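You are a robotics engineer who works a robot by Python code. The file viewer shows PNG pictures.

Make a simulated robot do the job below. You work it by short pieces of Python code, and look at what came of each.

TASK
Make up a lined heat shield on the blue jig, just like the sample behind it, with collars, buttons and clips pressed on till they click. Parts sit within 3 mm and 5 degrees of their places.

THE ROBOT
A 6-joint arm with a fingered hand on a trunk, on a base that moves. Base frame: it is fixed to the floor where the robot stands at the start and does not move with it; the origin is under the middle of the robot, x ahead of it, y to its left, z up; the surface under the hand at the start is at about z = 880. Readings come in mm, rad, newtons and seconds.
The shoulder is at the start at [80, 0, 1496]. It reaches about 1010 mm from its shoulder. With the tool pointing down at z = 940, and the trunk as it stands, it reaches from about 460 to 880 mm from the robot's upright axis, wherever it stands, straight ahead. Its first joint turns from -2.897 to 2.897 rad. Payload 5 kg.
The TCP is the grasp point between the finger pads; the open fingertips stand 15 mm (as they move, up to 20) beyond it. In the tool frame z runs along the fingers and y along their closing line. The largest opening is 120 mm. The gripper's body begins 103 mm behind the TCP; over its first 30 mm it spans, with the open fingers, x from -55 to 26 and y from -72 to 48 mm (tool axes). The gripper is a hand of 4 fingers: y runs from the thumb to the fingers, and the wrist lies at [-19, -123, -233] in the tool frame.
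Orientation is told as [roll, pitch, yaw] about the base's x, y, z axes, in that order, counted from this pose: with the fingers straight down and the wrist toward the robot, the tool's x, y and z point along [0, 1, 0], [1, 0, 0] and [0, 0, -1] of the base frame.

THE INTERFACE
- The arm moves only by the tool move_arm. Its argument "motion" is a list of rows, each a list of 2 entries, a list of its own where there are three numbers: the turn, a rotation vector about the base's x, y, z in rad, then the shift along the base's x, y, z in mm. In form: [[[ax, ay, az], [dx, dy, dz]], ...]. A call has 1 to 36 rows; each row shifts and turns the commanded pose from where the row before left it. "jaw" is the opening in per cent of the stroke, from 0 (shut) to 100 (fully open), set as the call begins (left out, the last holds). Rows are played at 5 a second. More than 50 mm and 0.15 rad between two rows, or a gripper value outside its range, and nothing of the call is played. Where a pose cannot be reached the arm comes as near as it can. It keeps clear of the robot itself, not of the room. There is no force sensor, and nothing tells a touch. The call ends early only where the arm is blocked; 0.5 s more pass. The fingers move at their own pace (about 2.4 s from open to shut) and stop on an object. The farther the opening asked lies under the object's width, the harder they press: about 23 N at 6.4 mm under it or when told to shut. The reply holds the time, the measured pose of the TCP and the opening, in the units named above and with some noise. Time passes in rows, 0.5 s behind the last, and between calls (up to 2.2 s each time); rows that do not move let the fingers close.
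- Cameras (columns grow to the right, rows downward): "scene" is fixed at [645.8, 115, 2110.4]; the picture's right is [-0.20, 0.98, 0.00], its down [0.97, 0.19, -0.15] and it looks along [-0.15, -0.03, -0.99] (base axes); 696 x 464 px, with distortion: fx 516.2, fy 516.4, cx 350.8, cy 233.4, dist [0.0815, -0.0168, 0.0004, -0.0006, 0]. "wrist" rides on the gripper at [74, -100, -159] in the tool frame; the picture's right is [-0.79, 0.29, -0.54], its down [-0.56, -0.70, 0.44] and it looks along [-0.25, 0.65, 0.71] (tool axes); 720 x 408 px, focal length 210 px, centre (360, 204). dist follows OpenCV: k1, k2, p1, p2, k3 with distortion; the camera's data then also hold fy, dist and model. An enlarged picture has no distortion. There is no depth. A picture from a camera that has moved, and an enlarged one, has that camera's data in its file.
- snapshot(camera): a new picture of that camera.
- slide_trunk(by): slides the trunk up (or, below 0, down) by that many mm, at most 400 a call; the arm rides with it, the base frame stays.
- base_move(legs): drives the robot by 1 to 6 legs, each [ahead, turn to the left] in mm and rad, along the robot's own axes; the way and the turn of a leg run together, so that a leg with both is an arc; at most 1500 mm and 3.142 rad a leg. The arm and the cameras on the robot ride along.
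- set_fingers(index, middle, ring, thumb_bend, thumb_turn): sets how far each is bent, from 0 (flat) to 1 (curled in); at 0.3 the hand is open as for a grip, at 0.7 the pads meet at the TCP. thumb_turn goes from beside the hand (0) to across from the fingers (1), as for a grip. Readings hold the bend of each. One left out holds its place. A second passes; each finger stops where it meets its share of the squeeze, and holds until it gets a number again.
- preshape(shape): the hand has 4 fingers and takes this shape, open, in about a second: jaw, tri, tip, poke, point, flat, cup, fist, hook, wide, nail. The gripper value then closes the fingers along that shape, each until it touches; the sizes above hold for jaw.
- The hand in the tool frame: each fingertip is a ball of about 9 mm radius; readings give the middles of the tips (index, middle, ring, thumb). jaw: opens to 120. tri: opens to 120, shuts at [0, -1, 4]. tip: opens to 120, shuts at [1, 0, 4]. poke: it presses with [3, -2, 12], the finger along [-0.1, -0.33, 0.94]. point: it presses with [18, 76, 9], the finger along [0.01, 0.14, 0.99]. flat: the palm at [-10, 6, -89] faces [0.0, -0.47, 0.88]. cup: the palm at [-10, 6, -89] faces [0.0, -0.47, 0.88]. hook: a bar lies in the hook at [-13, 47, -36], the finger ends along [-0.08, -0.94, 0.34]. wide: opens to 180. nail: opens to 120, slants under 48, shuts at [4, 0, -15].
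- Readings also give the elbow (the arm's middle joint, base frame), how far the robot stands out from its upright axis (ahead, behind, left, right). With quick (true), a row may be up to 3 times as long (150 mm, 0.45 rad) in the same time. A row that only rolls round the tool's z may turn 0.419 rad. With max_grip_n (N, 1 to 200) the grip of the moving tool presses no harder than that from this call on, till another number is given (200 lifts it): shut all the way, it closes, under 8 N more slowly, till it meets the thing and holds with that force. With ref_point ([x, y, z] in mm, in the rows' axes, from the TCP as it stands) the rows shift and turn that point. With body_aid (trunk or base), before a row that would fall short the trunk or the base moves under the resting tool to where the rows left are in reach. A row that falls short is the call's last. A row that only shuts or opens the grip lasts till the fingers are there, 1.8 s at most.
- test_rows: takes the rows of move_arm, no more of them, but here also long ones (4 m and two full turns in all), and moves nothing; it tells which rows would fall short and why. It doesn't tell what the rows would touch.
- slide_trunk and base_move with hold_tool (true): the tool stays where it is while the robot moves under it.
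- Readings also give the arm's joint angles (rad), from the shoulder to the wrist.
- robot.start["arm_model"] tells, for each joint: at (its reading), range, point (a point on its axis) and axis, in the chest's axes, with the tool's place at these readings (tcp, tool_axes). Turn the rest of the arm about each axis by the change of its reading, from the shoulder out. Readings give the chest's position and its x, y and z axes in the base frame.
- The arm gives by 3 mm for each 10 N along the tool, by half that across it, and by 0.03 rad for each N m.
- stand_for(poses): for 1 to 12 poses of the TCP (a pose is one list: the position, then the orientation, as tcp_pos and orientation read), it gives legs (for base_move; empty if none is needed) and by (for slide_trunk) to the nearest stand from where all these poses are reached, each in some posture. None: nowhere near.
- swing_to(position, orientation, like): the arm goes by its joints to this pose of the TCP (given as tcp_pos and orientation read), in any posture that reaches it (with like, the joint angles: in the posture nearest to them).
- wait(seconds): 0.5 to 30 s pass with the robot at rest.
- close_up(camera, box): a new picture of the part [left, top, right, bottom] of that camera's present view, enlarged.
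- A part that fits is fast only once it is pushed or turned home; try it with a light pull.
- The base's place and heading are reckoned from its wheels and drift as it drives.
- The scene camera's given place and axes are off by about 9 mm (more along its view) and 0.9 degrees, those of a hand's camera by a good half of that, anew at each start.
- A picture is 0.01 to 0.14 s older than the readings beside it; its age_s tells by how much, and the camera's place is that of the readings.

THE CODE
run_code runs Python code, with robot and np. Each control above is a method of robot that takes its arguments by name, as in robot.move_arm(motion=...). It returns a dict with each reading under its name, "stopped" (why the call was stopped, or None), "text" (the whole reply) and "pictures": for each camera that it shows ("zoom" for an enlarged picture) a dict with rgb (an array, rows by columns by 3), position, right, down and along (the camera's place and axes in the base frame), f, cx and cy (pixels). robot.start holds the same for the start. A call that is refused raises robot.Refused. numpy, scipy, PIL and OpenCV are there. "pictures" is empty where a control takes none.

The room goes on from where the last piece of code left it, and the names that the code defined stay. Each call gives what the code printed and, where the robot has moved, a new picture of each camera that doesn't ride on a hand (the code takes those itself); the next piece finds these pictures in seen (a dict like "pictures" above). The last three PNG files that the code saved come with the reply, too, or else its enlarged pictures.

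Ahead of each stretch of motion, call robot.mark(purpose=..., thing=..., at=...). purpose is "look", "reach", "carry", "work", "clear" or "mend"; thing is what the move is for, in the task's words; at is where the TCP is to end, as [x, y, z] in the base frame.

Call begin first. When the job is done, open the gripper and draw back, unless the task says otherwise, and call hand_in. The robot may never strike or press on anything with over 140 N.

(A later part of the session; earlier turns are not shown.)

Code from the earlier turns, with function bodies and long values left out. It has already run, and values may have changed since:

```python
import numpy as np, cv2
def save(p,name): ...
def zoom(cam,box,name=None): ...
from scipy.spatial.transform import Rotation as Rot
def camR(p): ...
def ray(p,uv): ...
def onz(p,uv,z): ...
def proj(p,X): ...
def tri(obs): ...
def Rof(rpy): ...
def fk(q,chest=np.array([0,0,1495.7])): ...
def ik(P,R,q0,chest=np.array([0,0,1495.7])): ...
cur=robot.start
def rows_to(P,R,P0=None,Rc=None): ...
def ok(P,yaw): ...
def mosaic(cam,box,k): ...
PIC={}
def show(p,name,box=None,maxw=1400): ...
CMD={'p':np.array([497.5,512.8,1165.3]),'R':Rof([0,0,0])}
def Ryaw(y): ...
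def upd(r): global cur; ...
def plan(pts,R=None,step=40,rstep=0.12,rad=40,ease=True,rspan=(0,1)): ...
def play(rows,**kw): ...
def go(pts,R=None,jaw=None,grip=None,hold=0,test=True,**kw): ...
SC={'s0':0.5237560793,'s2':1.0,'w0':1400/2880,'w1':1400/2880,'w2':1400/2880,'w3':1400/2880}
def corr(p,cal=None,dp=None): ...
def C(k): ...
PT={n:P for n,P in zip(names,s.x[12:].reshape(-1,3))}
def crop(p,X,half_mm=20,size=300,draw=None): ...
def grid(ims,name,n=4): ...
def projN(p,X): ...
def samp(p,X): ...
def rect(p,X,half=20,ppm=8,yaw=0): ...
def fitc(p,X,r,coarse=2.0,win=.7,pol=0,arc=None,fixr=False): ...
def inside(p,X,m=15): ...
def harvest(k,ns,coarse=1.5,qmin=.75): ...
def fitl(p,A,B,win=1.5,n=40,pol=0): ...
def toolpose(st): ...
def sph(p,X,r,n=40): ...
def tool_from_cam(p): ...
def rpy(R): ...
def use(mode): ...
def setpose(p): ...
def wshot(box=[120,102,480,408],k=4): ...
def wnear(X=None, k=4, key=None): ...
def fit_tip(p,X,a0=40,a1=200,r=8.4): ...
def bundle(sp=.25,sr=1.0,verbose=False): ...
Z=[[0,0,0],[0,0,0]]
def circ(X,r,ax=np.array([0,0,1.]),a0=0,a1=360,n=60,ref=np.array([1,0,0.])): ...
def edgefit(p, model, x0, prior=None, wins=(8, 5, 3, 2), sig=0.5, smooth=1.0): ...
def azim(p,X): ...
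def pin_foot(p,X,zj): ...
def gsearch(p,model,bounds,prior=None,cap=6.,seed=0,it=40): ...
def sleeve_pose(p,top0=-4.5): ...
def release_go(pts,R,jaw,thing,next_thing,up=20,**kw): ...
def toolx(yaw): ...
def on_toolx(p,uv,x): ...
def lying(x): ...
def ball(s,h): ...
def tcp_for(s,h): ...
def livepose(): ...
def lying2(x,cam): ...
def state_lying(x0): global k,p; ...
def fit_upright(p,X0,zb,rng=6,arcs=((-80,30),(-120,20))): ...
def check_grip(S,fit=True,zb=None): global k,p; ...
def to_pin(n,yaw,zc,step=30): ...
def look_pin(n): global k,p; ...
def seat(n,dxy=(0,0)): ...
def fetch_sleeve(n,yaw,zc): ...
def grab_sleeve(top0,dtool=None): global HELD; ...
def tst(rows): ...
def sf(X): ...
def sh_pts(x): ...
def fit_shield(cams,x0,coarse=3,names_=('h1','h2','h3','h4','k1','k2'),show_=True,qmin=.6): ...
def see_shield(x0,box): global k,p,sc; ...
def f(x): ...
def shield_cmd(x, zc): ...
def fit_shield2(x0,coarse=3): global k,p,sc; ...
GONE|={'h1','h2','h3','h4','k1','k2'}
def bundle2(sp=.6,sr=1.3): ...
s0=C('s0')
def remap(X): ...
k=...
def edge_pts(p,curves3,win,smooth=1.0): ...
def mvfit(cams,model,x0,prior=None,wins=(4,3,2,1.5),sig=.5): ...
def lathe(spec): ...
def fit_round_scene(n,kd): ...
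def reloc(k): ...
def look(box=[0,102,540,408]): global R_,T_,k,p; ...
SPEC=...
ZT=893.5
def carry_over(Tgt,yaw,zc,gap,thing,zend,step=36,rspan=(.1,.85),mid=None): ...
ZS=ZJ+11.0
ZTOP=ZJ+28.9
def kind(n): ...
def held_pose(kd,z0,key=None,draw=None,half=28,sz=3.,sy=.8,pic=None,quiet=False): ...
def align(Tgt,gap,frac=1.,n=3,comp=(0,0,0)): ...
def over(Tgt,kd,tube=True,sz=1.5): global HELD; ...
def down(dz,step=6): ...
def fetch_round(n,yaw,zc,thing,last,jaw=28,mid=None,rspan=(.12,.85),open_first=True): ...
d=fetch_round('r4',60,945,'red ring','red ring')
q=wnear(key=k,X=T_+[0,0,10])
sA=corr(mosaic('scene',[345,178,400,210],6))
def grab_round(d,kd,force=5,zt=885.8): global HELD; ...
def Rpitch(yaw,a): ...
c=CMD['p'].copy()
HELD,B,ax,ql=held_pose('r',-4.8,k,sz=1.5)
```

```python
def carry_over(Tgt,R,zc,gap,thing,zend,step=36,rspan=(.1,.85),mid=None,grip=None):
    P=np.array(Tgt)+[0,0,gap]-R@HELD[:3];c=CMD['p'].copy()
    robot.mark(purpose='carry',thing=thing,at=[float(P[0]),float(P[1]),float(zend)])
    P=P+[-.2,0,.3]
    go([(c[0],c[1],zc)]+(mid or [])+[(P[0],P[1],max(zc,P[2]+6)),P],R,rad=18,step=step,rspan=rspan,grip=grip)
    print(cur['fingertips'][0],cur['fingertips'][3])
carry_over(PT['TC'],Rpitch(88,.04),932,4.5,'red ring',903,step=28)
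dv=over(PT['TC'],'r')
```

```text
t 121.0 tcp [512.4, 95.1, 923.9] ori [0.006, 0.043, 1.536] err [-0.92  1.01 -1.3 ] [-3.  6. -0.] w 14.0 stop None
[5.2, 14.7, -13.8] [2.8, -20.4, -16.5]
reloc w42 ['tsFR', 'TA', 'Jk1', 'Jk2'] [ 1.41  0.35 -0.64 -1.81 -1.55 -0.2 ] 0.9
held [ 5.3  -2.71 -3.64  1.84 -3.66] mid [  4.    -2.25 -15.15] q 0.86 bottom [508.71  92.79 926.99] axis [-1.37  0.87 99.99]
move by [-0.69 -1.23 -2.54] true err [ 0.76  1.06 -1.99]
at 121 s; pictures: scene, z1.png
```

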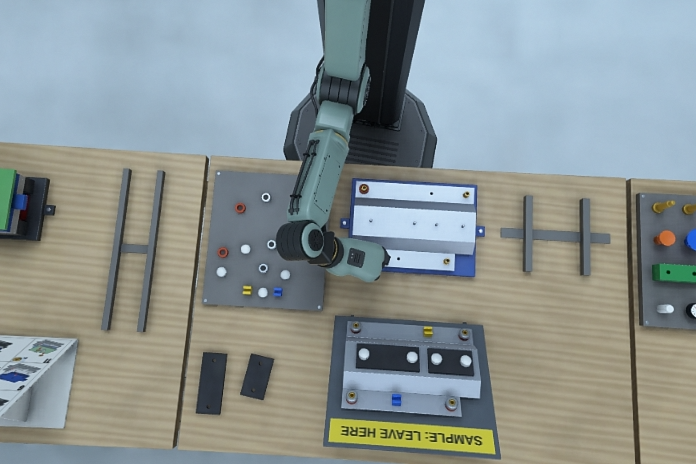

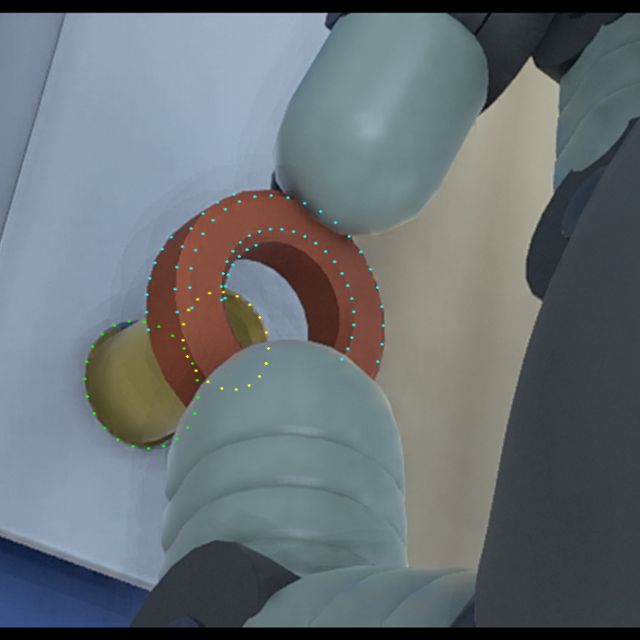

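```python
def lower_on(dv,zb,gain=.6,step=5):
    B=T_+R_@HELD[:3];dz=B[2]-zb;c=CMD['p'].copy();l=np.r_[dv[:2]*gain,0]
    rows=[[[0,0,0],(l+[0,0,-.5]).tolist()]];n=int(np.ceil((dz-2.5)/step))
    rows+=[[[0,0,0],[0,0,-2.]]]+[[[0,0,0],[0,0,-(dz-2.5)/n]]]*n
    play(rows)
lower_on(dv,ZS+.3)
dv=over(PT['TC'],'r')
pp=C('w41');sw2=1400/1440
print('thumb IP',on_toolx(pp,np.array([670,711])/sw2,15),'thumb MCP',on_toolx(pp,np.array([790,745])/sw2,17),'index DIP',on_toolx(pp,np.array([745,402])/sw2,14),'index PIP',on_toolx(pp,np.array([820,295])/sw2,14))
TRAY={n:(PT[n][:2].copy(),{'r':12,'c':12,'b':11,'k':14}[n[0]]) for n in ['r1','r3','c1','c2','c3','c4','b1','b2','b3','b4','ky','kb']}
def clearance(n,yaw):
    R=Ryaw(yaw);out=1e9;who=None
    for m,(X,r) in TRAY.items():
        if m==n or m in GONE:continue
        d=(R.T@np.r_[X-PT[n][:2],0])[:2]
        for y0,y1,w in [(-56,-26,14),(24,46,11)]:
            cl=np.hypot(d[0],d[1]-np.clip(d[1],y0,y1))-w-r
            if cl<out:out,who=cl,m
    return round(out),who
for n in ['r1','r3','c1','c2','c3','c4']: print(n,[(y,)+clearance(n,y) for y in(0,15,30,45,60,75,90)])
```

```text
t 122.5 tcp [513.9, 93.5, 904.6] ori [0.005, 0.04, 1.535] err [ 1.    0.15 -0.46] [ 0.  5. -1.] w 14.0 stop None
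reloc w43 ['scrL', 'tsFR', 'TA', 'Jk1', 'Jk2'] [-0.79  0.45 -0.32 -2.54 -0.12  0.28] 1.6
held [ 5.35 -2.65 -3.92  2.21 -6.05] mid [  4.    -2.25 -15.15] q 0.7 bottom [507.69  91.28 908.11] axis [-1.79 -1.72 99.97]
move by [ 0.33  0.28 16.34] true err [ 0.2   0.21 -1.  ]
thumb IP [ 15.   -50.27 -35.98] thumb MCP [ 17.   -62.48 -75.13] index DIP [ 14.    32.72 -19.61] index PIP [ 14.    56.21 -41.35]
r1 [(0, 29, 'c1'), (15, 33, 'b1'), (30, 34, 'b1'), (45, 40, 'b1'), (60, 36, 'c1'), (75, 26, 'c1'), (90, 15, 'c1')]
r3 [(0, -14, 'b2'), (15, -18, 'b2'), (30, -6, 'b2'), (45, 5, 'b2'), (60, 13, 'b2'), (75, 8, 'b1'), (90, -4, 'b1')]
c1 [(0, 32, 'r1'), (15, 40, 'r1'), (30, 46, 'r1'), (45, 40, 'r1'), (60, 33, 'r1'), (75, 23, 'r1'), (90, 10, 'r1')]
c2 [(0, -9, 'c4'), (15, 1, 'c4'), (30, 12, 'b3'), (45, 11, 'c3'), (60, -1, 'c3'), (75, -11, 'c3'), (90, -10, 'c3')]
c3 [(0, -9, 'b3'), (15, 2, 'b3'), (30, 14, 'b3'), (45, 8, 'c2'), (60, -5, 'c2'), (75, -19, 'c2'), (90, -18, 'c2')]
c4 [(0, -19, 'c2'), (15, -11, 'b4'), (30, -3, 'b4'), (45, -14, 'b1'), (60, -17, 'b1'), (75, -10, 'b3'), (90, -12, 'b3')]
at 123 s; pictures: scene, z1.png
```

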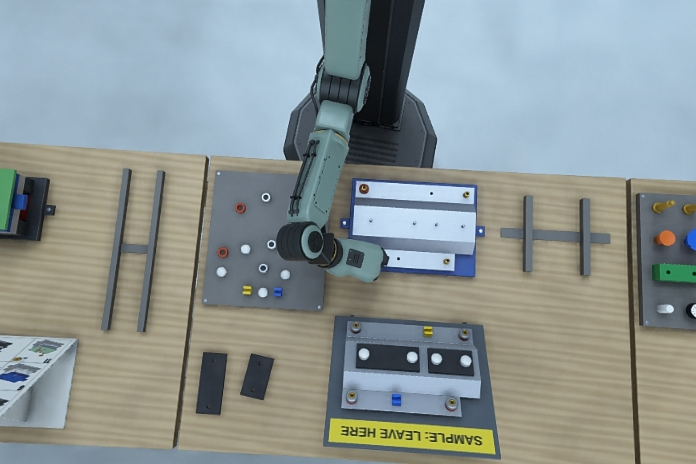

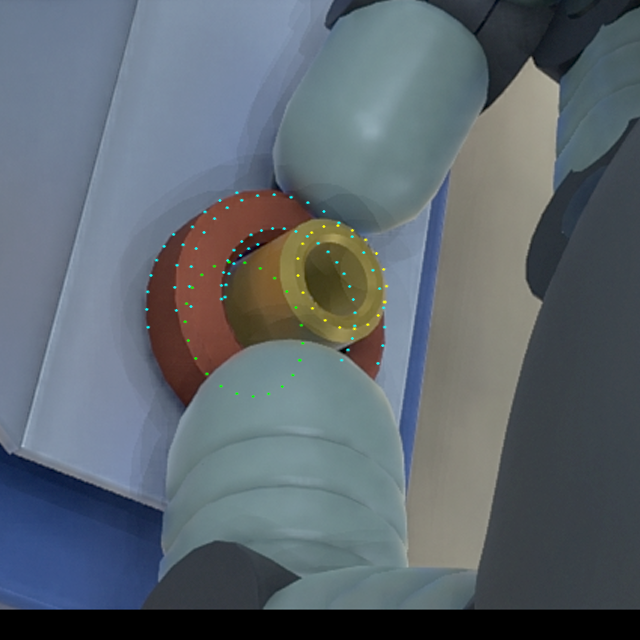

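```python
d=fetch_round('r3',60,940,'red ring','red ring')
assert abs(T_[2]-CMD['p'][2])<2.6
ql=grab_round(d,'r')
sB=corr(mosaic('scene',[345,235,400,275],6));o=fitc(sB,PT['TC'],4.1,pol=-1);print(o['X']-PT['TC'])
grid([crop(sB,PT['TC'],30,400)],'z2.png',1)
```

```text
t 123.9 tcp [513.9, 93.3, 904.8] ori [0.005, 0.04, 1.535] err [ 1.   -0.05 -0.26] [ 0.  5. -1.] w 34.8 stop None
t 126.6 tcp [559.4, -228.1, 886.9] ori [0.0, 0.001, 1.053] err [-1.7   0.07 -1.4 ] [-1.  0.  6.] w 34.9 stop None
reloc w44 ['c2', 'c1'] [ 1.33 -0.2   0.51  0.22 -0.35 -0.8 ] 0.3
true tcp [ 560.83 -228.35  887.46] part in tool [  3.28   0.2  -14.24] [3.4, 26.7, -14.8] [2.9, -26.3, -16.6]
t 127.3 tcp [560.9, -228.9, 886.1] ori [-0.001, 0.002, 1.054] err [-0.53 -0.87  1.3 ] [-2.  0.  7.] w 35.0 stop None
t 128.8 tcp [561.0, -229.1, 885.8] ori [-0.002, 0.002, 1.052] err [-0.43 -1.07  1.  ] [-3. -1.  5.] w 19.1 stop None
[4.0, 17.1, -16.0] [2.8, -21.4, -17.3]
reloc w45 ['c2'] [ 1.03  0.23 -0.19 -0.19 -0.08 -0.18] 0.1
[ 562.05 -228.92  885.61]
held [ 5.13 -1.34 -8.03  0.42  0.47] mid [  3.4   -1.55 -16.65] q 0.92 bottom [ 556.92 -227.51  893.63] axis [ -0.21   0.91 100.  ]
[-0.1  -0.14  0.  ]
at 129 s; pictures: scene, z1.png, z2.png
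```

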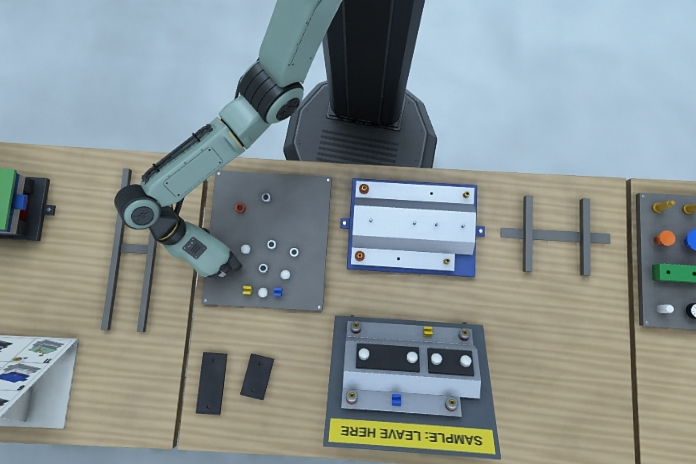

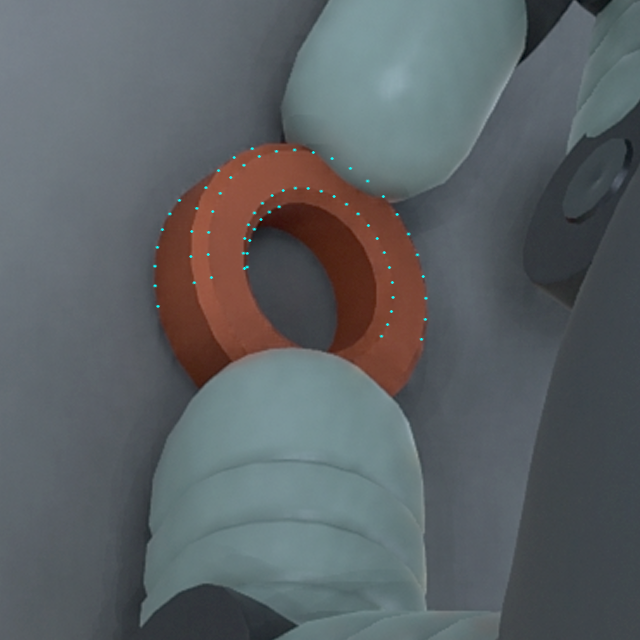

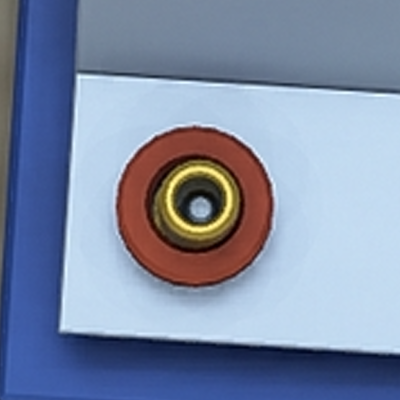

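```python
HELD=np.array([5.4,-1.5,-5.3,0,-10])
carry_over(PT['TD'],Rpitch(88,.09),937,4.5,'red ring',903,step=36)
dv=over(PT['TD'],'r',sz=2.5)
```

```text
t 133.1 tcp [488.7, 291.0, 925.6] ori [0.003, 0.092, 1.54] err [1.6  0.1  1.76] [-2.  3.  4.] w 17.0 stop None
[5.5, 15.7, -15.5] [3.1, -20.5, -16.9]
reloc w46 ['Jk2'] [-0.65  0.31 -0.87  0.2   0.    0.09] 0.0
held [  4.49  -1.22  -5.88  -0.15 -16.42] mid [  4.3  -1.8 -16.2] q 0.89 bottom [483.56 290.81 930.73] axis [ 0.23 -7.1  99.75]
move by [-1.69 -0.74 -6.28] true err [0.95 0.45 0.91]
at 133 s; pictures: scene, z1.png
```

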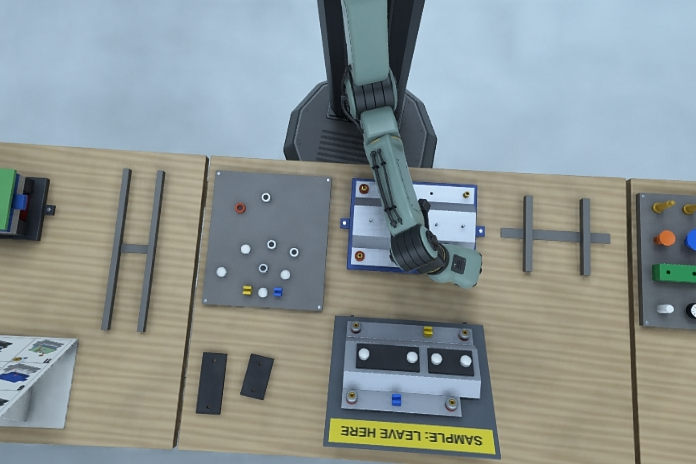

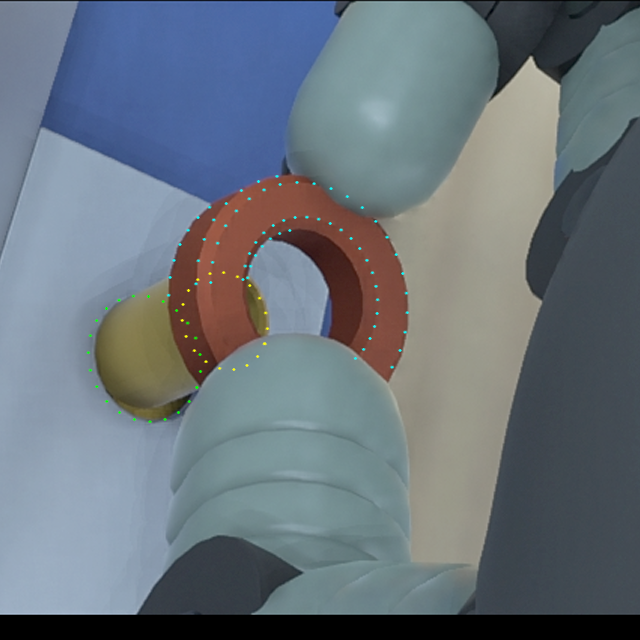

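```python
def put_on(Tgt,zb,gain=.7,frac=.85,step=5,gap=1.5,**kw):
    B=T_+R_@HELD[:3];ax=R_@np.array([HELD[3]/100,HELD[4]/100,-1.]);ax/=np.linalg.norm(ax)
    rv=np.cross(ax,[0,0,1.])*frac
    if np.linalg.norm(rv)<.015: rv*=0
    dR=Rot.from_rotvec(rv).as_matrix()
    z1=min(B[2]-.3,Tgt[2]+gap);Bn=np.r_[B[:2]+gain*(Tgt[:2]-B[:2]),z1]
    d=Bn+dR@(T_-B)-T_
    rows=[[(rv*a).tolist(),(d*a).tolist()] for a in(.5,.5)]
    dz=z1-zb-2;n=int(np.ceil(dz/step));rows+=[[[0,0,0],[0,0,-2.]]]+[[[0,0,0],[0,0,-dz/n]]]*n
    t=tst(rows);assert t=='OK',t
    play(rows,**kw)
put_on(PT['TD'],ZS+.5)
dv=over(PT['TD'],'r')
```

```text
t 134.8 tcp [487.3, 290.9, 901.8] ori [-0.006, 0.147, 1.538] err [1.38 0.88 1.65] [ 3. -2.  3.] w 17.7 stop None
reloc w47 ['Jk1'] [ 0.14 -0.97 -0.32 -0.16 -0.3   0.06] 0.1
held [  4.61  -0.85  -5.85  -1.6  -21.65] mid [  4.15  -1.55 -16.1 ] q 0.71 bottom [482.84 290.07 907.36] axis [ 0.73 -6.63 99.78]
move by [-0.97 -0.   17.09] true err [ 1.56 -0.11  1.34]
at 135 s; pictures: scene, z1.png
```

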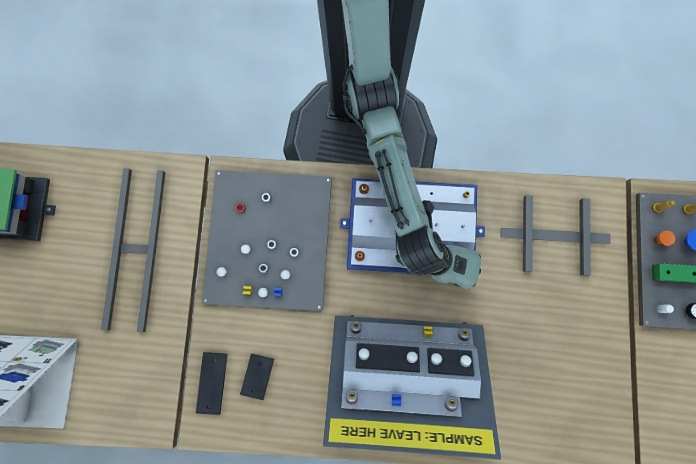

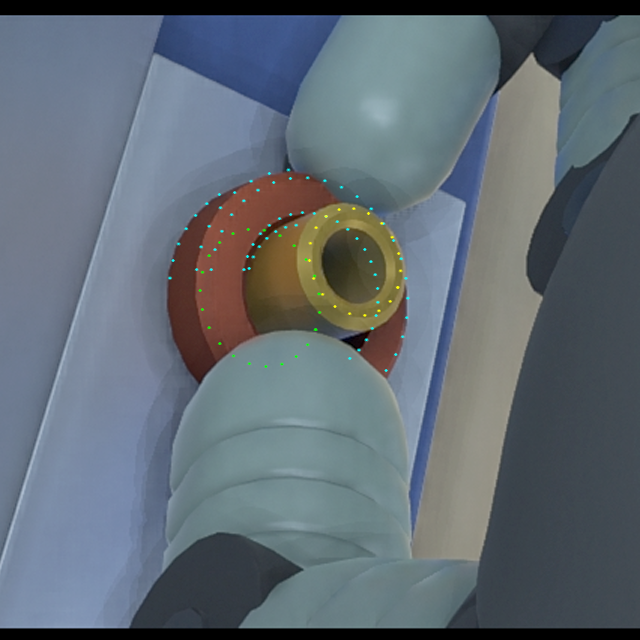

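```python
d=fetch_round('r1',55,940,'red ring','red ring')
assert abs(T_[2]-CMD['p'][2])<2.6
ql=grab_round(d,'r')
HELD0=HELD.copy();HELD=np.array([HELD[0]*.5+2.4,-1.3,-5.5,0,-16])
c=CMD['p'];R=Rpitch(88,.14);P=PT['TB']+[0,0,4.5]-R@HELD[:3]
for rs in [(.1,.85),(.3,.9)]: print(tst(plan([(c[0],c[1],945),(P[0],P[1],945),P],R,rad=18,step=36,rspan=rs)+[[[0,0,0],[0,0,-23]]]))
```

```text
t 136.5 tcp [487.8, 289.2, 900.4] ori [-0.005, 0.149, 1.538] err [ 1.88 -0.82  0.25] [ 1. -1.  3.] w 35.7 stop None
t 140.4 tcp [449.8, -213.8, 887.8] ori [0.0, 0.005, 0.962] err [ 0.29 -1.6  -0.5 ] [-4.  3.  2.] w 34.3 stop None
reloc w48 ['c1', 'tsNL'] [-0.04  0.34 -0.59  0.31  0.33 -1.06] 0.5
true tcp [ 449.75 -213.53  887.19] part in tool [  4.41   0.8  -14.52] [2.5, 25.9, -14.1] [3.1, -27.7, -15.1]
t 141.1 tcp [451.2, -212.5, 885.5] ori [0.0, 0.003, 0.962] err [ 1.76 -1.2   0.7 ] [-2.  2.  2.] w 33.5 stop None
t 141.8 tcp [451.7, -212.2, 885.6] ori [0.0, 0.003, 0.962] err [ 2.26 -0.9   0.8 ] [-2.  2.  2.] w 25.3 stop None
[3.8, 19.8, -15.7] [2.5, -21.0, -15.6]
reloc w49 ['c1', 'tsNL'] [-0.24 -0.24 -0.07 -0.04  0.08 -1.25] 0.6
[ 451.5  -212.59  885.51]
held [ 5.31 -0.95 -8.    0.66 -0.06] mid [  3.15   0.   -15.65] q 0.89 bottom [ 446.62 -210.31  893.51] axis [ -0.39   0.58 100.  ]
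OK
OK
at 142 s; pictures: scene, z1.png
```

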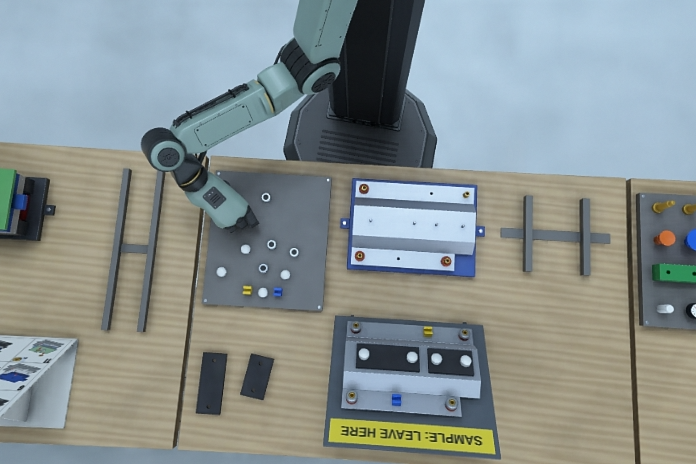

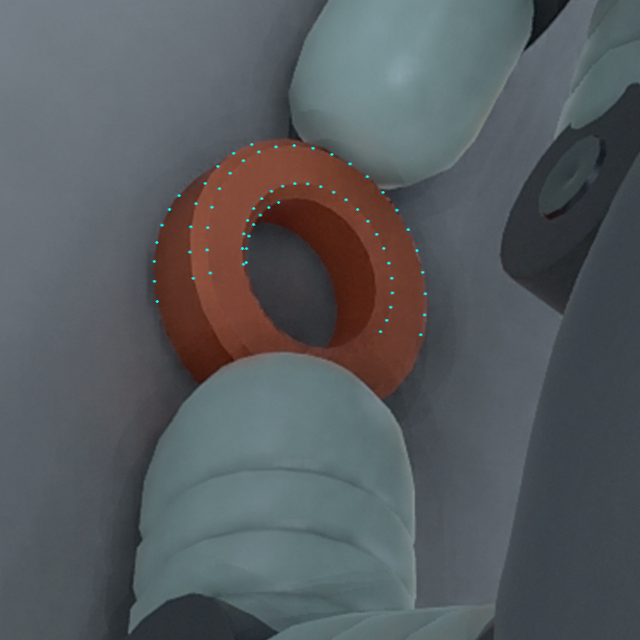

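```python
play([Z,Z],jaw=0,max_grip_n=5);print(cur['fingertips'][0],cur['fingertips'][3])
```

```text
t 142.8 tcp [451.4, -212.3, 885.3] ori [0.0, 0.003, 0.962] err [ 1.96 -1.    0.5 ] [-2.  2.  2.] w 18.9 stop None
[4.3, 16.9, -15.6] [3.0, -20.0, -17.4]
at 143 s; pictures: scene
```

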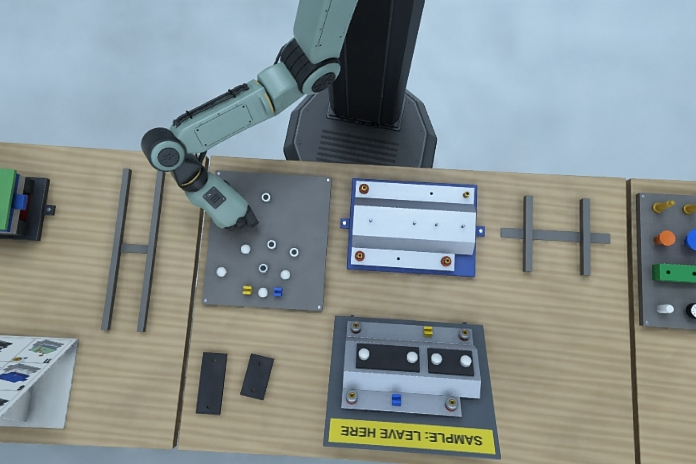

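```python
carry_over(PT['TB'],Rpitch(88,.14),945,4.5,'red ring',902,step=36,rspan=(.2,.88))
dv=over(PT['TB'],'r',sz=2.5)
```

```text
t 147.2 tcp [322.9, 308.4, 922.3] ori [0.004, 0.143, 1.537] err [-0.35 -1.36 -1.32] [-3.  4.  1.] w 17.2 stop None
[4.5, 15.9, -15.0] [3.0, -20.0, -17.4]
reloc w50 ['TD'] [-0.19 -0.    0.65 -0.14 -0.13 -0.24] 0.1
held [  6.01  -1.13  -5.46   0.7  -15.84] mid [  3.75  -1.45 -16.2 ] q 0.92 bottom [316.75 308.23 928.53] axis [-0.36 -1.38 99.99]
move by [ 1.63  1.19 -4.08] true err [-0.5  -1.41 -0.67]
at 147 s; pictures: scene, z1.png
```

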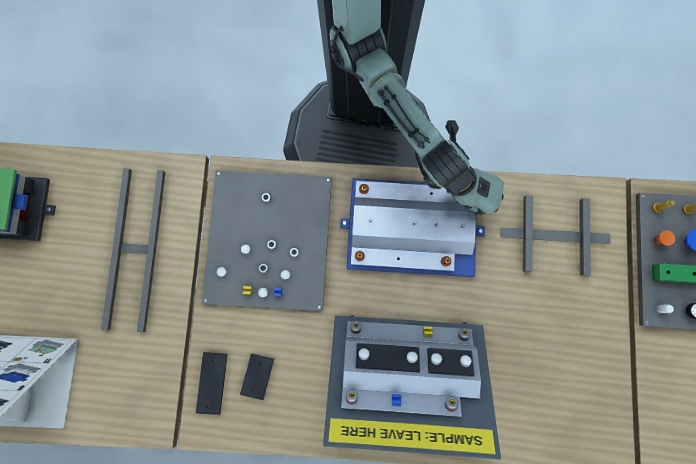

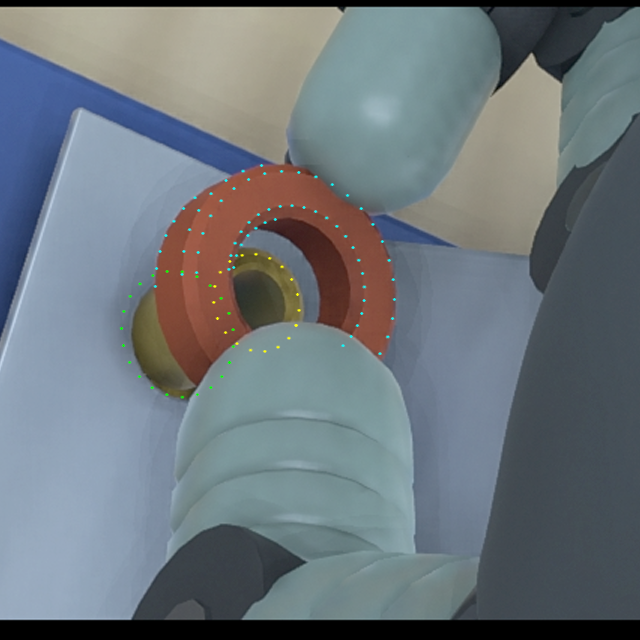

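```python
put_on(PT['TB']+[.3,0,0],ZS+.5)
dv=over(PT['TB'],'r')
```

```text
t 148.9 tcp [323.3, 310.4, 902.6] ori [0.002, 0.141, 1.537] err [-1.31 -0.2   0.46] [-1.  2.  1.] w 17.2 stop None
reloc w51 ['TD'] [ 0.56 -0.79 -0.06 -0.25  0.02 -0.39] 0.1
held [  6.08  -1.48  -5.82   1.49 -14.32] mid [  3.75  -1.45 -16.2 ] q 0.83 bottom [317.8 309.1 908.5] axis [-1.28 -0.06 99.99]
move by [ 0.59  0.32 15.95] true err [-0.72 -1.06  0.38]
at 149 s; pictures: scene, z1.png
```

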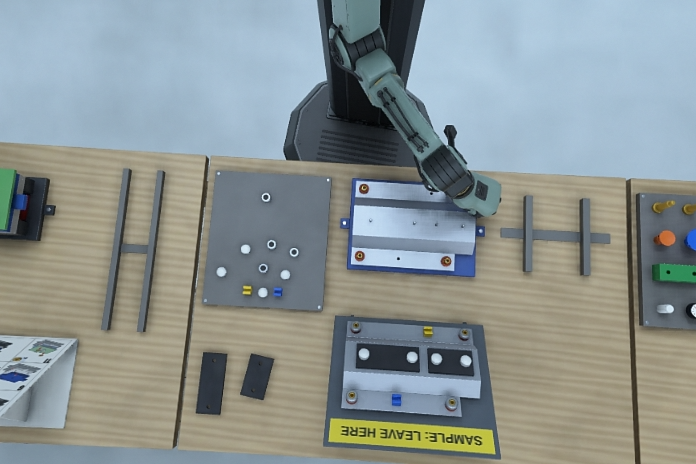

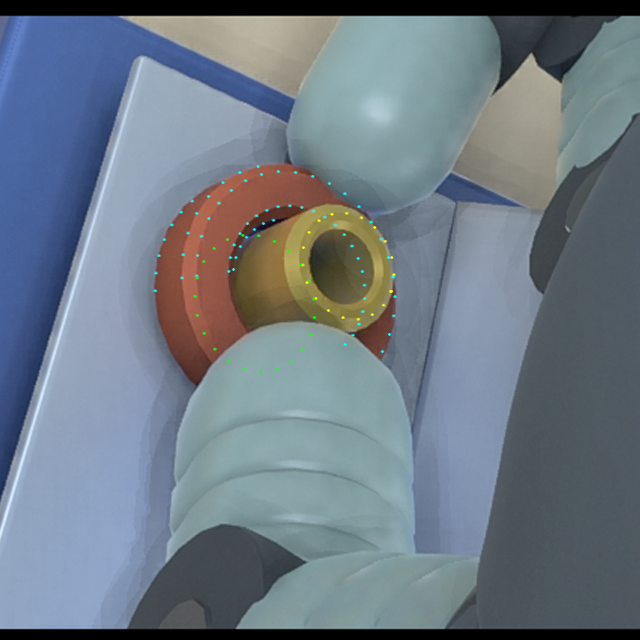

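```python
def grab_round(d,kd,force=5,zt=885.8,wmax=22):
    global HELD
    lat=R_@np.array([d[0]-3.6,d[1]+.2,0])*.6;dz=min(zt-T_[2]-.3,884.8-CMD['p'][2]);dz=max(dz,883.6-CMD['p'][2])
    play([[[0,0,0],[lat[0],lat[1],dz*.6]],[[0,0,0],[0,0,dz*.4]]])
    play([Z,Z,Z],jaw=0,max_grip_n=force)
    if cur['width']>wmax: play([Z,Z],jaw=0,max_grip_n=force)
    print(cur['fingertips'][0],cur['fingertips'][3])
    look([180,102,540,408]);print(T_)
    HELD,B,ax,ql=held_pose(kd,T_[2]-ZT,k,sz=.7,sy=1.5)
    return ql
SPEC['c']=[(9.98,8.95,-235,-15),(6.38,8.9,-270,0),(11.99,.15,-75,-20),(11.94,6.9,-100,-20)]
c=CMD['p'];P=PT['c1']
for rs in[(.12,.85),(.4,.92)]:print(tst(plan([(c[0],c[1],945),(P[0],P[1],945),(P[0],P[1],885)],Ryaw(55),rad=20,step=42,rspan=rs)))
d=fetch_round('c1',55,945,'collar','red ring',rspan=(.4,.92))
assert abs(T_[2]-CMD['p'][2])<2.6
ql=grab_round(d,'c')
```

```text
OK
OK
t 150.4 tcp [322.9, 310.3, 902.8] ori [-0.001, 0.142, 1.535] err [-1.71 -0.3   0.66] [-2. -1. -1.] w 34.5 stop None
t 154.0 tcp [413.1, -158.3, 889.4] ori [0.005, 0.001, 0.963] err [ 0.06 -1.1   1.1 ] [2. 5. 3.] w 34.7 stop None
reloc w52 [] [ 0.61 -0.3   0.02  0.    0.    0.  ] None
true tcp [ 413.71 -158.6   889.42] part in tool [  4.84   0.68 -12.82] [3.2, 25.6, -15.2] [2.3, -27.2, -17.3]
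t 154.9 tcp [413.7, -156.7, 885.7] ori [0.001, -0.002, 0.965] err [ 0.97 -0.35  1.32] [ 2. -0.  5.] w 35.4 stop None
t 156.6 tcp [413.5, -156.7, 885.6] ori [0.001, 0.0, 0.965] err [ 0.77 -0.35  1.22] [1. 1. 5.] w 19.1 stop None
[3.8, 16.4, -15.6] [2.5, -19.6, -16.2]
reloc w53 [] [-0.42  0.14 -0.37  0.    0.    0.  ] None
[ 413.08 -156.56  885.23]
held [ 4.28 -1.73 -8.58 -3.21 -0.31] mid [  3.15  -1.   -15.9 ] q 0.86 bottom [ 408.58 -155.55  893.82] axis [ 2.54 -2.13 99.94]
at 157 s; pictures: scene, z1.png
```

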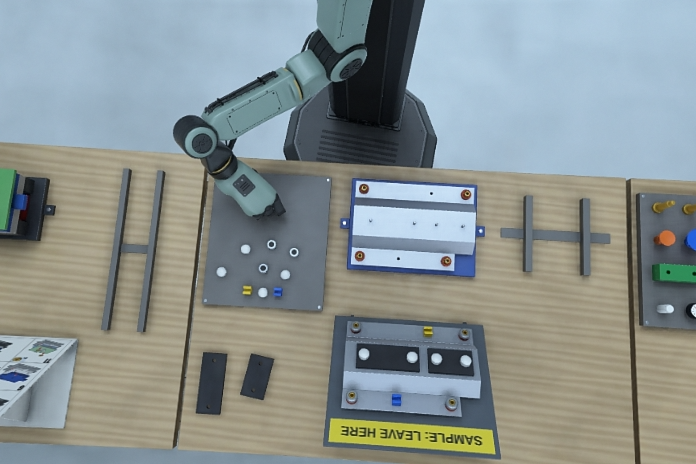

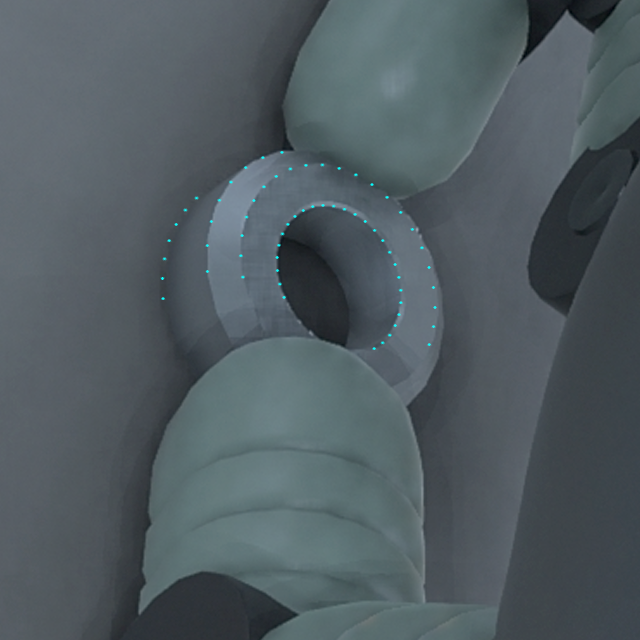

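```python
HELD=np.array([4.6,-1.4,-5.6,0,-14])
carry_over(PT['TA'],Rpitch(86,.13),932,4.5,'collar',910,step=30,rspan=(.1,.8))
dv=over(PT['TA'],'c',sz=2.5)
```

```text
t 159.4 tcp [352.9, 69.9, 923.8] ori [0.001, 0.131, 1.504] err [-0.77 -1.87  0.28] [-1.  1.  3.] w 17.6 stop None
[5.2, 18.1, -14.2] [2.5, -19.6, -16.2]
reloc w54 ['tsNR', 'TC', 'Jk1'] [ 0.77  0.23 -0.59 -0.56 -0.01  0.49] 0.4
held [ 3.57 -1.52 -7.45  2.85  1.91] mid [  3.85  -0.15 -15.2 ] q 0.92 bottom [350.05  69.77 930.76] axis [-1.76 15.16 98.83]
move by [-0.81  1.66 -6.31] true err [-0.04 -1.7  -0.34]
at 159 s; pictures: scene, z1.png
```

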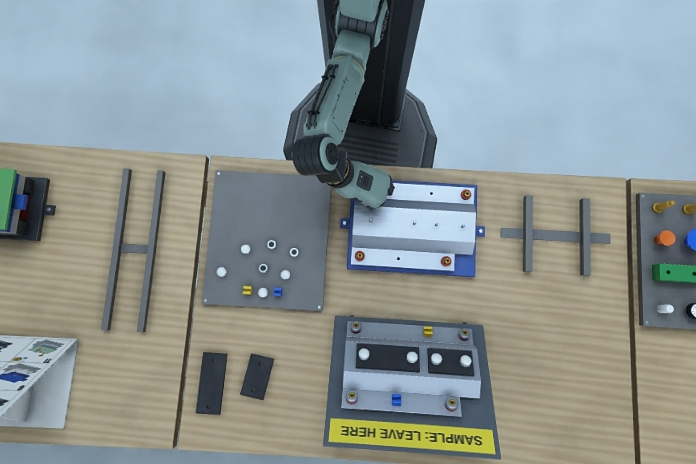

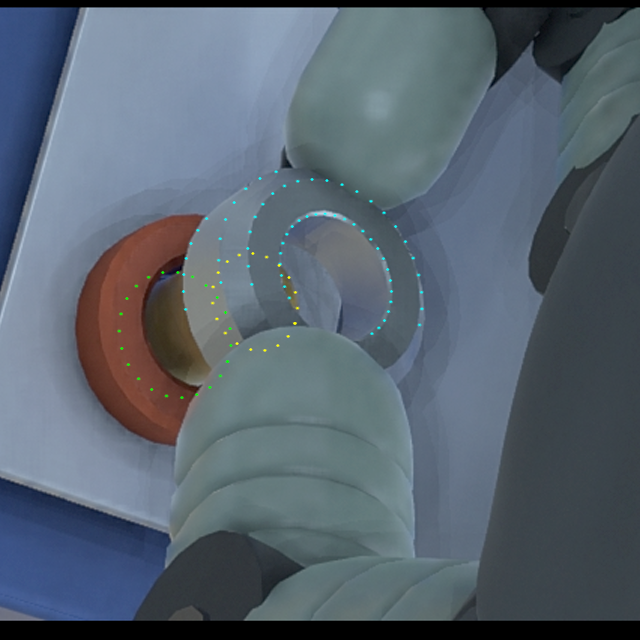

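```python
rows=align(PT['TA'],2.0,1.0,comp=(.2,-.3,0));print(tst(rows+[[[0,0,0],[0,0,-14]]]))
play(rows)
dv=over(PT['TA'],'c')
```

```text
OK
t 160.3 tcp [353.4, 72.7, 919.2] ori [0.027, -0.021, 1.505] err [ 0.47 -1.58 -0.07] [ 1. -1.  2.] w 17.6 stop None
reloc w55 ['tsNR', 'TC', 'Jk1'] [ 0.12  1.07  0.35 -0.81 -1.73  0.22] 0.9
held [ 3.6  -1.06 -7.12  1.4  -0.1 ] mid [  3.85  -0.15 -15.2 ] q 0.97 bottom [350.28  72.68 926.78] axis [ 0.98 -2.2  99.97]
move by [-1.04 -1.25 -2.33] true err [ 0.84 -0.62  0.33]
at 160 s; pictures: scene, z1.png
```

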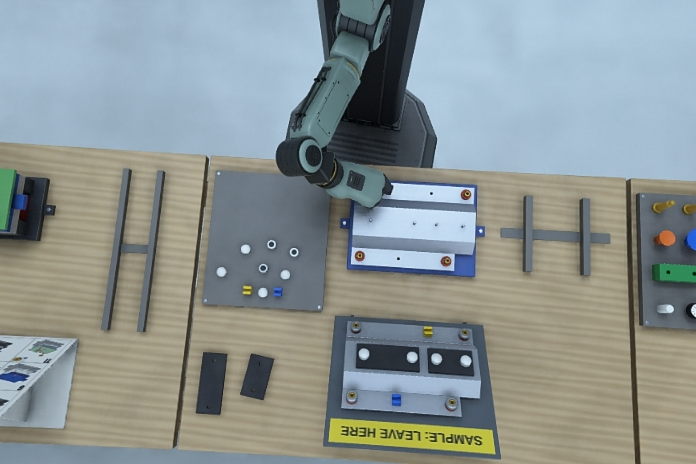

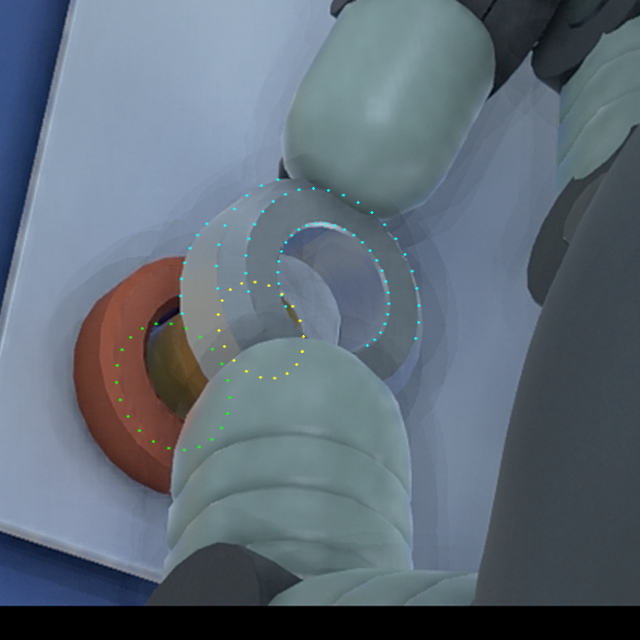

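```python
put_on(PT['TA'],919.0,gain=.6,step=3)
dv=over(PT['TA'],'c')
```

```text
t 161.6 tcp [352.1, 72.2, 910.9] ori [0.021, -0.005, 1.507] err [-0.26 -1.2  -0.6 ] [3. 2. 4.] w 17.6 stop None
reloc w56 ['tsNR', 'Jk1'] [ 1.04  0.63 -0.35 -0.3  -0.62  0.11] 0.4
held [ 3.33 -0.79 -6.06  0.04  2.17] mid [  3.85  -0.15 -15.2 ] q 0.95 bottom [349.97  72.17 916.69] axis [ 2.1   1.56 99.97]
move by [-0.73 -0.73  7.76] true err [ 0.86 -0.61 -0.94]
at 162 s; pictures: scene, z1.png
```

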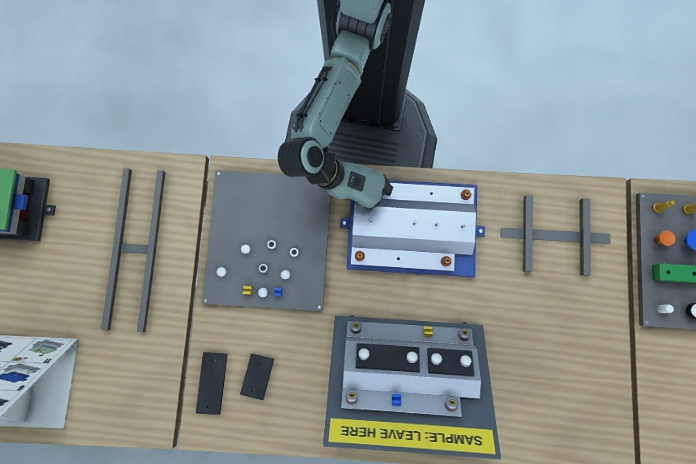

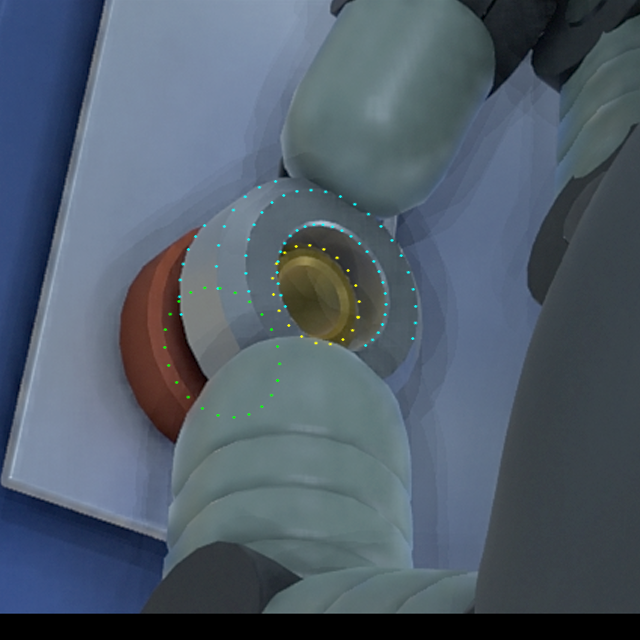

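```python
play([[[0,0,0],[-.2,-.2,-2.5]],[[0,0,0],[0,0,-2.5]]])
HELD[2]=-7.1
dv=over(PT['TA'],'c');print(cur['fingertips'])
```

```text
t 162.5 tcp [353.7, 72.4, 908.9] ori [0.021, -0.005, 1.507] err [ 1.54 -0.8   2.4 ] [3. 2. 4.] w 17.9 stop None
reloc w57 ['tsNR', 'Jk1'] [-0.19  0.52 -1.52 -0.46  0.04  0.49] 0.4
held [ 3.44 -0.83 -6.86 -0.68  3.34] mid [  3.85  -0.15 -15.2 ] q 0.98 bottom [350.11  72.23 914.26] axis [ 2.96  2.7  99.92]
move by [-0.87 -0.8  10.19] true err [ 1.29 -0.31  0.84]
[[5.2, 18.1, -14.2], [-11.0, -4.6, -66.9], [-32.6, -6.2, -76.0], [2.5, -19.6, -16.2]]
at 162 s; pictures: scene, z1.png
```

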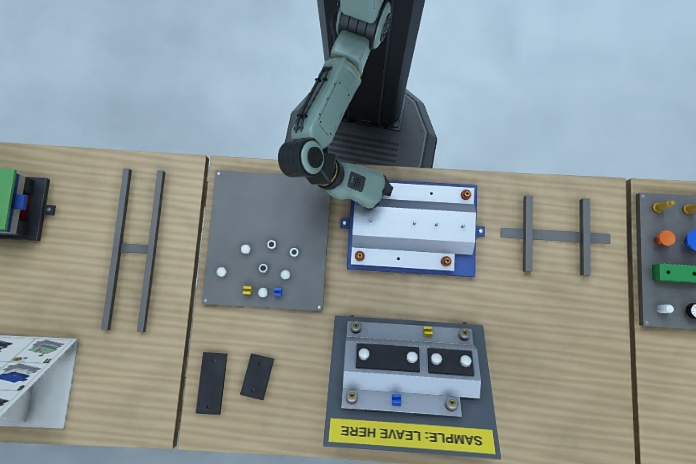

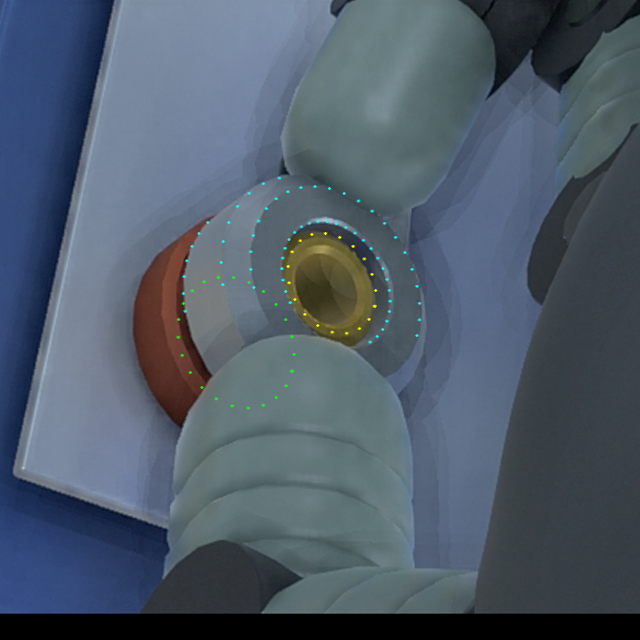

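```python
G0=set(GONE)
for n in ['c3','c2','c4']:
    print(n,[(y,)+clearance(n,y) for y in range(-90,100,10)]);GONE.add(n)
GONE.clear();GONE.update(G0)
# the sample's near right collar, from the scene camera and two wrist views
pp=C('w41');X,e=tri([(pp,np.array([856,117])/sw2),(s0,np.array([548,546])/SC['s0'])]);print(X,e)
X2,e=tri([(pp,np.array([1303,28])/sw2),(s0,np.array([535,761])/SC['s0'])]);print(X2,e,np.degrees(np.arctan2(X2[2]-X[2],np.hypot(*(X2-X)[:2]))))
ims=[crop(c_,x_,18,400) for x_ in(X,X2) for c_ in(pp,C('w42'),s0)]
grid(ims,'z1.png',3);SAMP=(X,X2)
```

```text
c3 [(-90, -10, 'c2'), (-80, -4, 'c2'), (-70, 4, 'c2'), (-60, 12, 'c2'), (-50, 12, 'c4'), (-40, 7, 'b3'), (-30, -1, 'b3'), (-20, -8, 'b3'), (-10, -11, 'b3'), (0, -9, 'b3'), (10, -2, 'b3'), (20, 6, 'b3'), (30, 14, 'b3'), (40, 12, 'c2'), (50, 4, 'c2'), (60, -5, 'c2'), (70, -15, 'c2'), (80, -24, 'c2'), (90, -18, 'c2')]
c2 [(-90, 3, 'b1'), (-80, -3, 'b1'), (-70, -6, 'b1'), (-60, -4, 'b1'), (-50, 1, 'b1'), (-40, 9, 'b1'), (-30, 1, 'c4'), (-20, -6, 'c4'), (-10, -10, 'c4'), (0, -9, 'c4'), (10, -3, 'c4'), (20, 4, 'c4'), (30, 12, 'b3'), (40, 12, 'b3'), (50, 14, 'b3'), (60, 20, 'b3'), (70, 16, 'b1'), (80, 7, 'b1'), (90, -3, 'b1')]
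c4 [(-90, -19, 'b3'), (-80, -10, 'b3'), (-70, -1, 'b3'), (-60, 7, 'b3'), (-50, 5, 'ky'), (-40, -3, 'ky'), (-30, -8, 'ky'), (-20, -10, 'ky'), (-10, -6, 'ky'), (0, -7, 'b4'), (10, -11, 'b4'), (20, -9, 'b4'), (30, -3, 'b4'), (40, -9, 'b1'), (50, -18, 'b1'), (60, -17, 'b1'), (70, -8, 'b1'), (80, -13, 'b3'), (90, -12, 'b3')]
[663.69 111.92 939.26] [0.1931654330629922, 0.1931654330630524]
[ 797.94  129.56 1024.48] [0.4019065828836488, 0.4019065828835085] 32.18563318523469
at 162 s; pictures: z1.png
```

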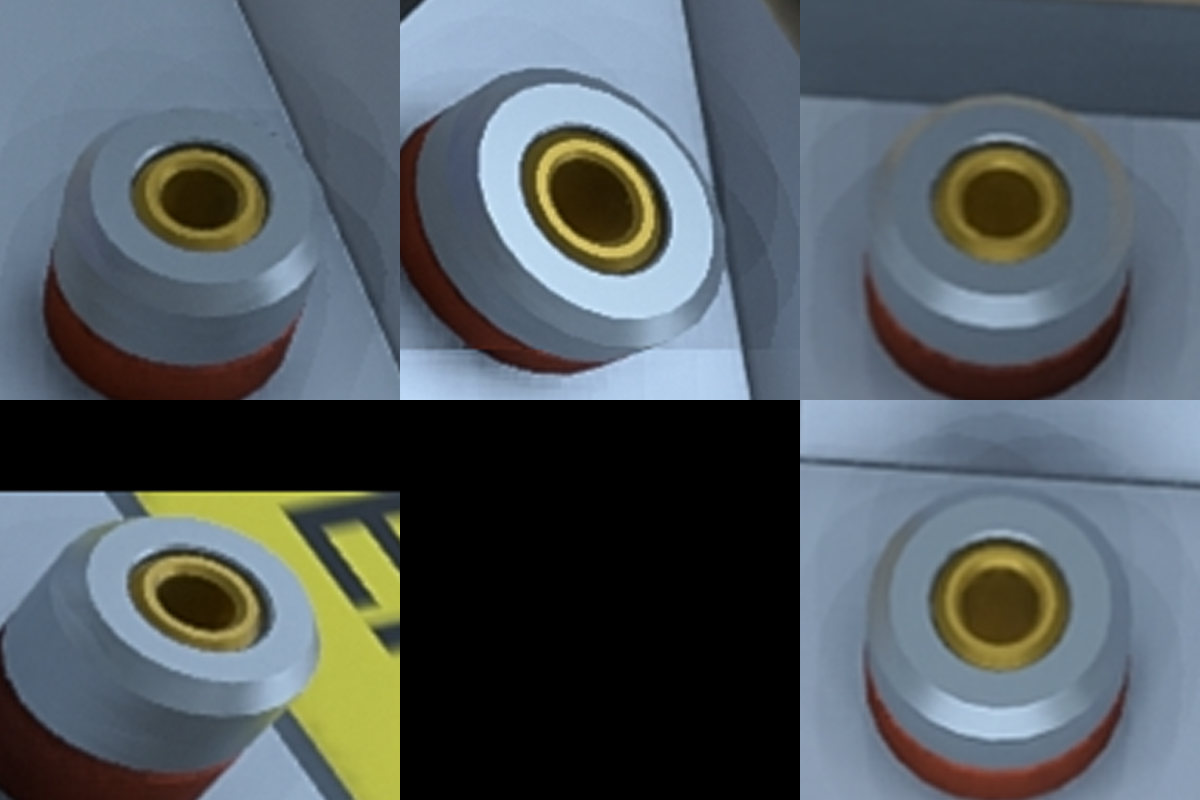

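```python
d=fetch_round('c3',34,935,'collar','collar',rspan=(.25,.9))
assert abs(T_[2]-CMD['p'][2])<2.6
ql=grab_round(d,'c')
def seat_gap(cam,n):
    # collar top above sleeve top, from their concentric rims in one slanted view
    X=PT['T'+n];a=azim(cam,X)
    m=lambda x:[circ([x[0],x[1],ZTOP+x[2]],9.98,n=60),circ([x[0],x[1],ZTOP+x[2]],6.38,n=40),circ([x[0],x[1],ZTOP],4.1,a0=a+90,a1=a+270,n=30)]
    x,s_=gsearch(cam,m,[(X[0]-2,X[0]+2),(X[1]-2,X[1]+2),(-1,4)],it=20);x,q,E=edgefit(cam,m,x,wins=(2,1.5))
    print('collar',n,'proud',x[2].round(2),x[:2]-X[:2],round(q,2));return crop(cam,X-[0,0,5],20,400,[(np.vstack(m(x))[::3],(255,0,0))])
qq=wnear(X=PT['TA'],k=6,key=k)
sB=corr(mosaic('scene',[345,178,400,210],6))
grid([seat_gap(qq,'A'),crop(sB,PT['TA'],20,400)],'z2.png',2)
```

```text
t 163.9 tcp [353.7, 72.0, 907.6] ori [0.021, -0.005, 1.507] err [ 1.54 -1.2   1.1 ] [3. 2. 4.] w 34.0 stop None
t 167.4 tcp [529.5, -65.0, 888.3] ori [-0.001, 0.0, 0.599] err [0.9  0.12 0.  ] [-1. -1.  6.] w 34.0 stop None
reloc w58 ['scrL', 'tsFR'] [ 0.94 -0.33 -0.33 -0.31 -0.31 -0.07] 0.3
true tcp [530.49 -65.38 888.01] part in tool [  4.75  -1.43 -14.29] [4.0, 26.2, -15.0] [2.8, -26.4, -15.4]
t 168.3 tcp [529.5, -65.5, 885.4] ori [-0.003, -0.003, 0.599] err [ 1.9  -0.54  0.6 ] [-1. -4.  6.] w 34.0 stop None
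t 169.4 tcp [529.3, -65.5, 885.5] ori [-0.001, -0.003, 0.599] err [ 1.7  -0.54  0.7 ] [ 1. -3.  6.] w 19.9 stop None
[4.7, 17.6, -14.9] [2.1, -21.0, -16.3]
reloc w59 ['scrL', 'tsFR'] [-0.31  0.25  0.54 -0.32 -0.26 -0.19] 0.1
[529.03 -65.33 886.07]
held [ 3.86 -1.69 -7.49  0.59 -0.95] mid [  3.4  -1.1 -15.6] q 0.87 bottom [525.43 -63.1  893.55] axis [-1.45 -0.11 99.99]
collar A proud 2.76 [ 0.53 -0.87] 0.0
at 169 s; pictures: scene, z1.png, z2.png
```

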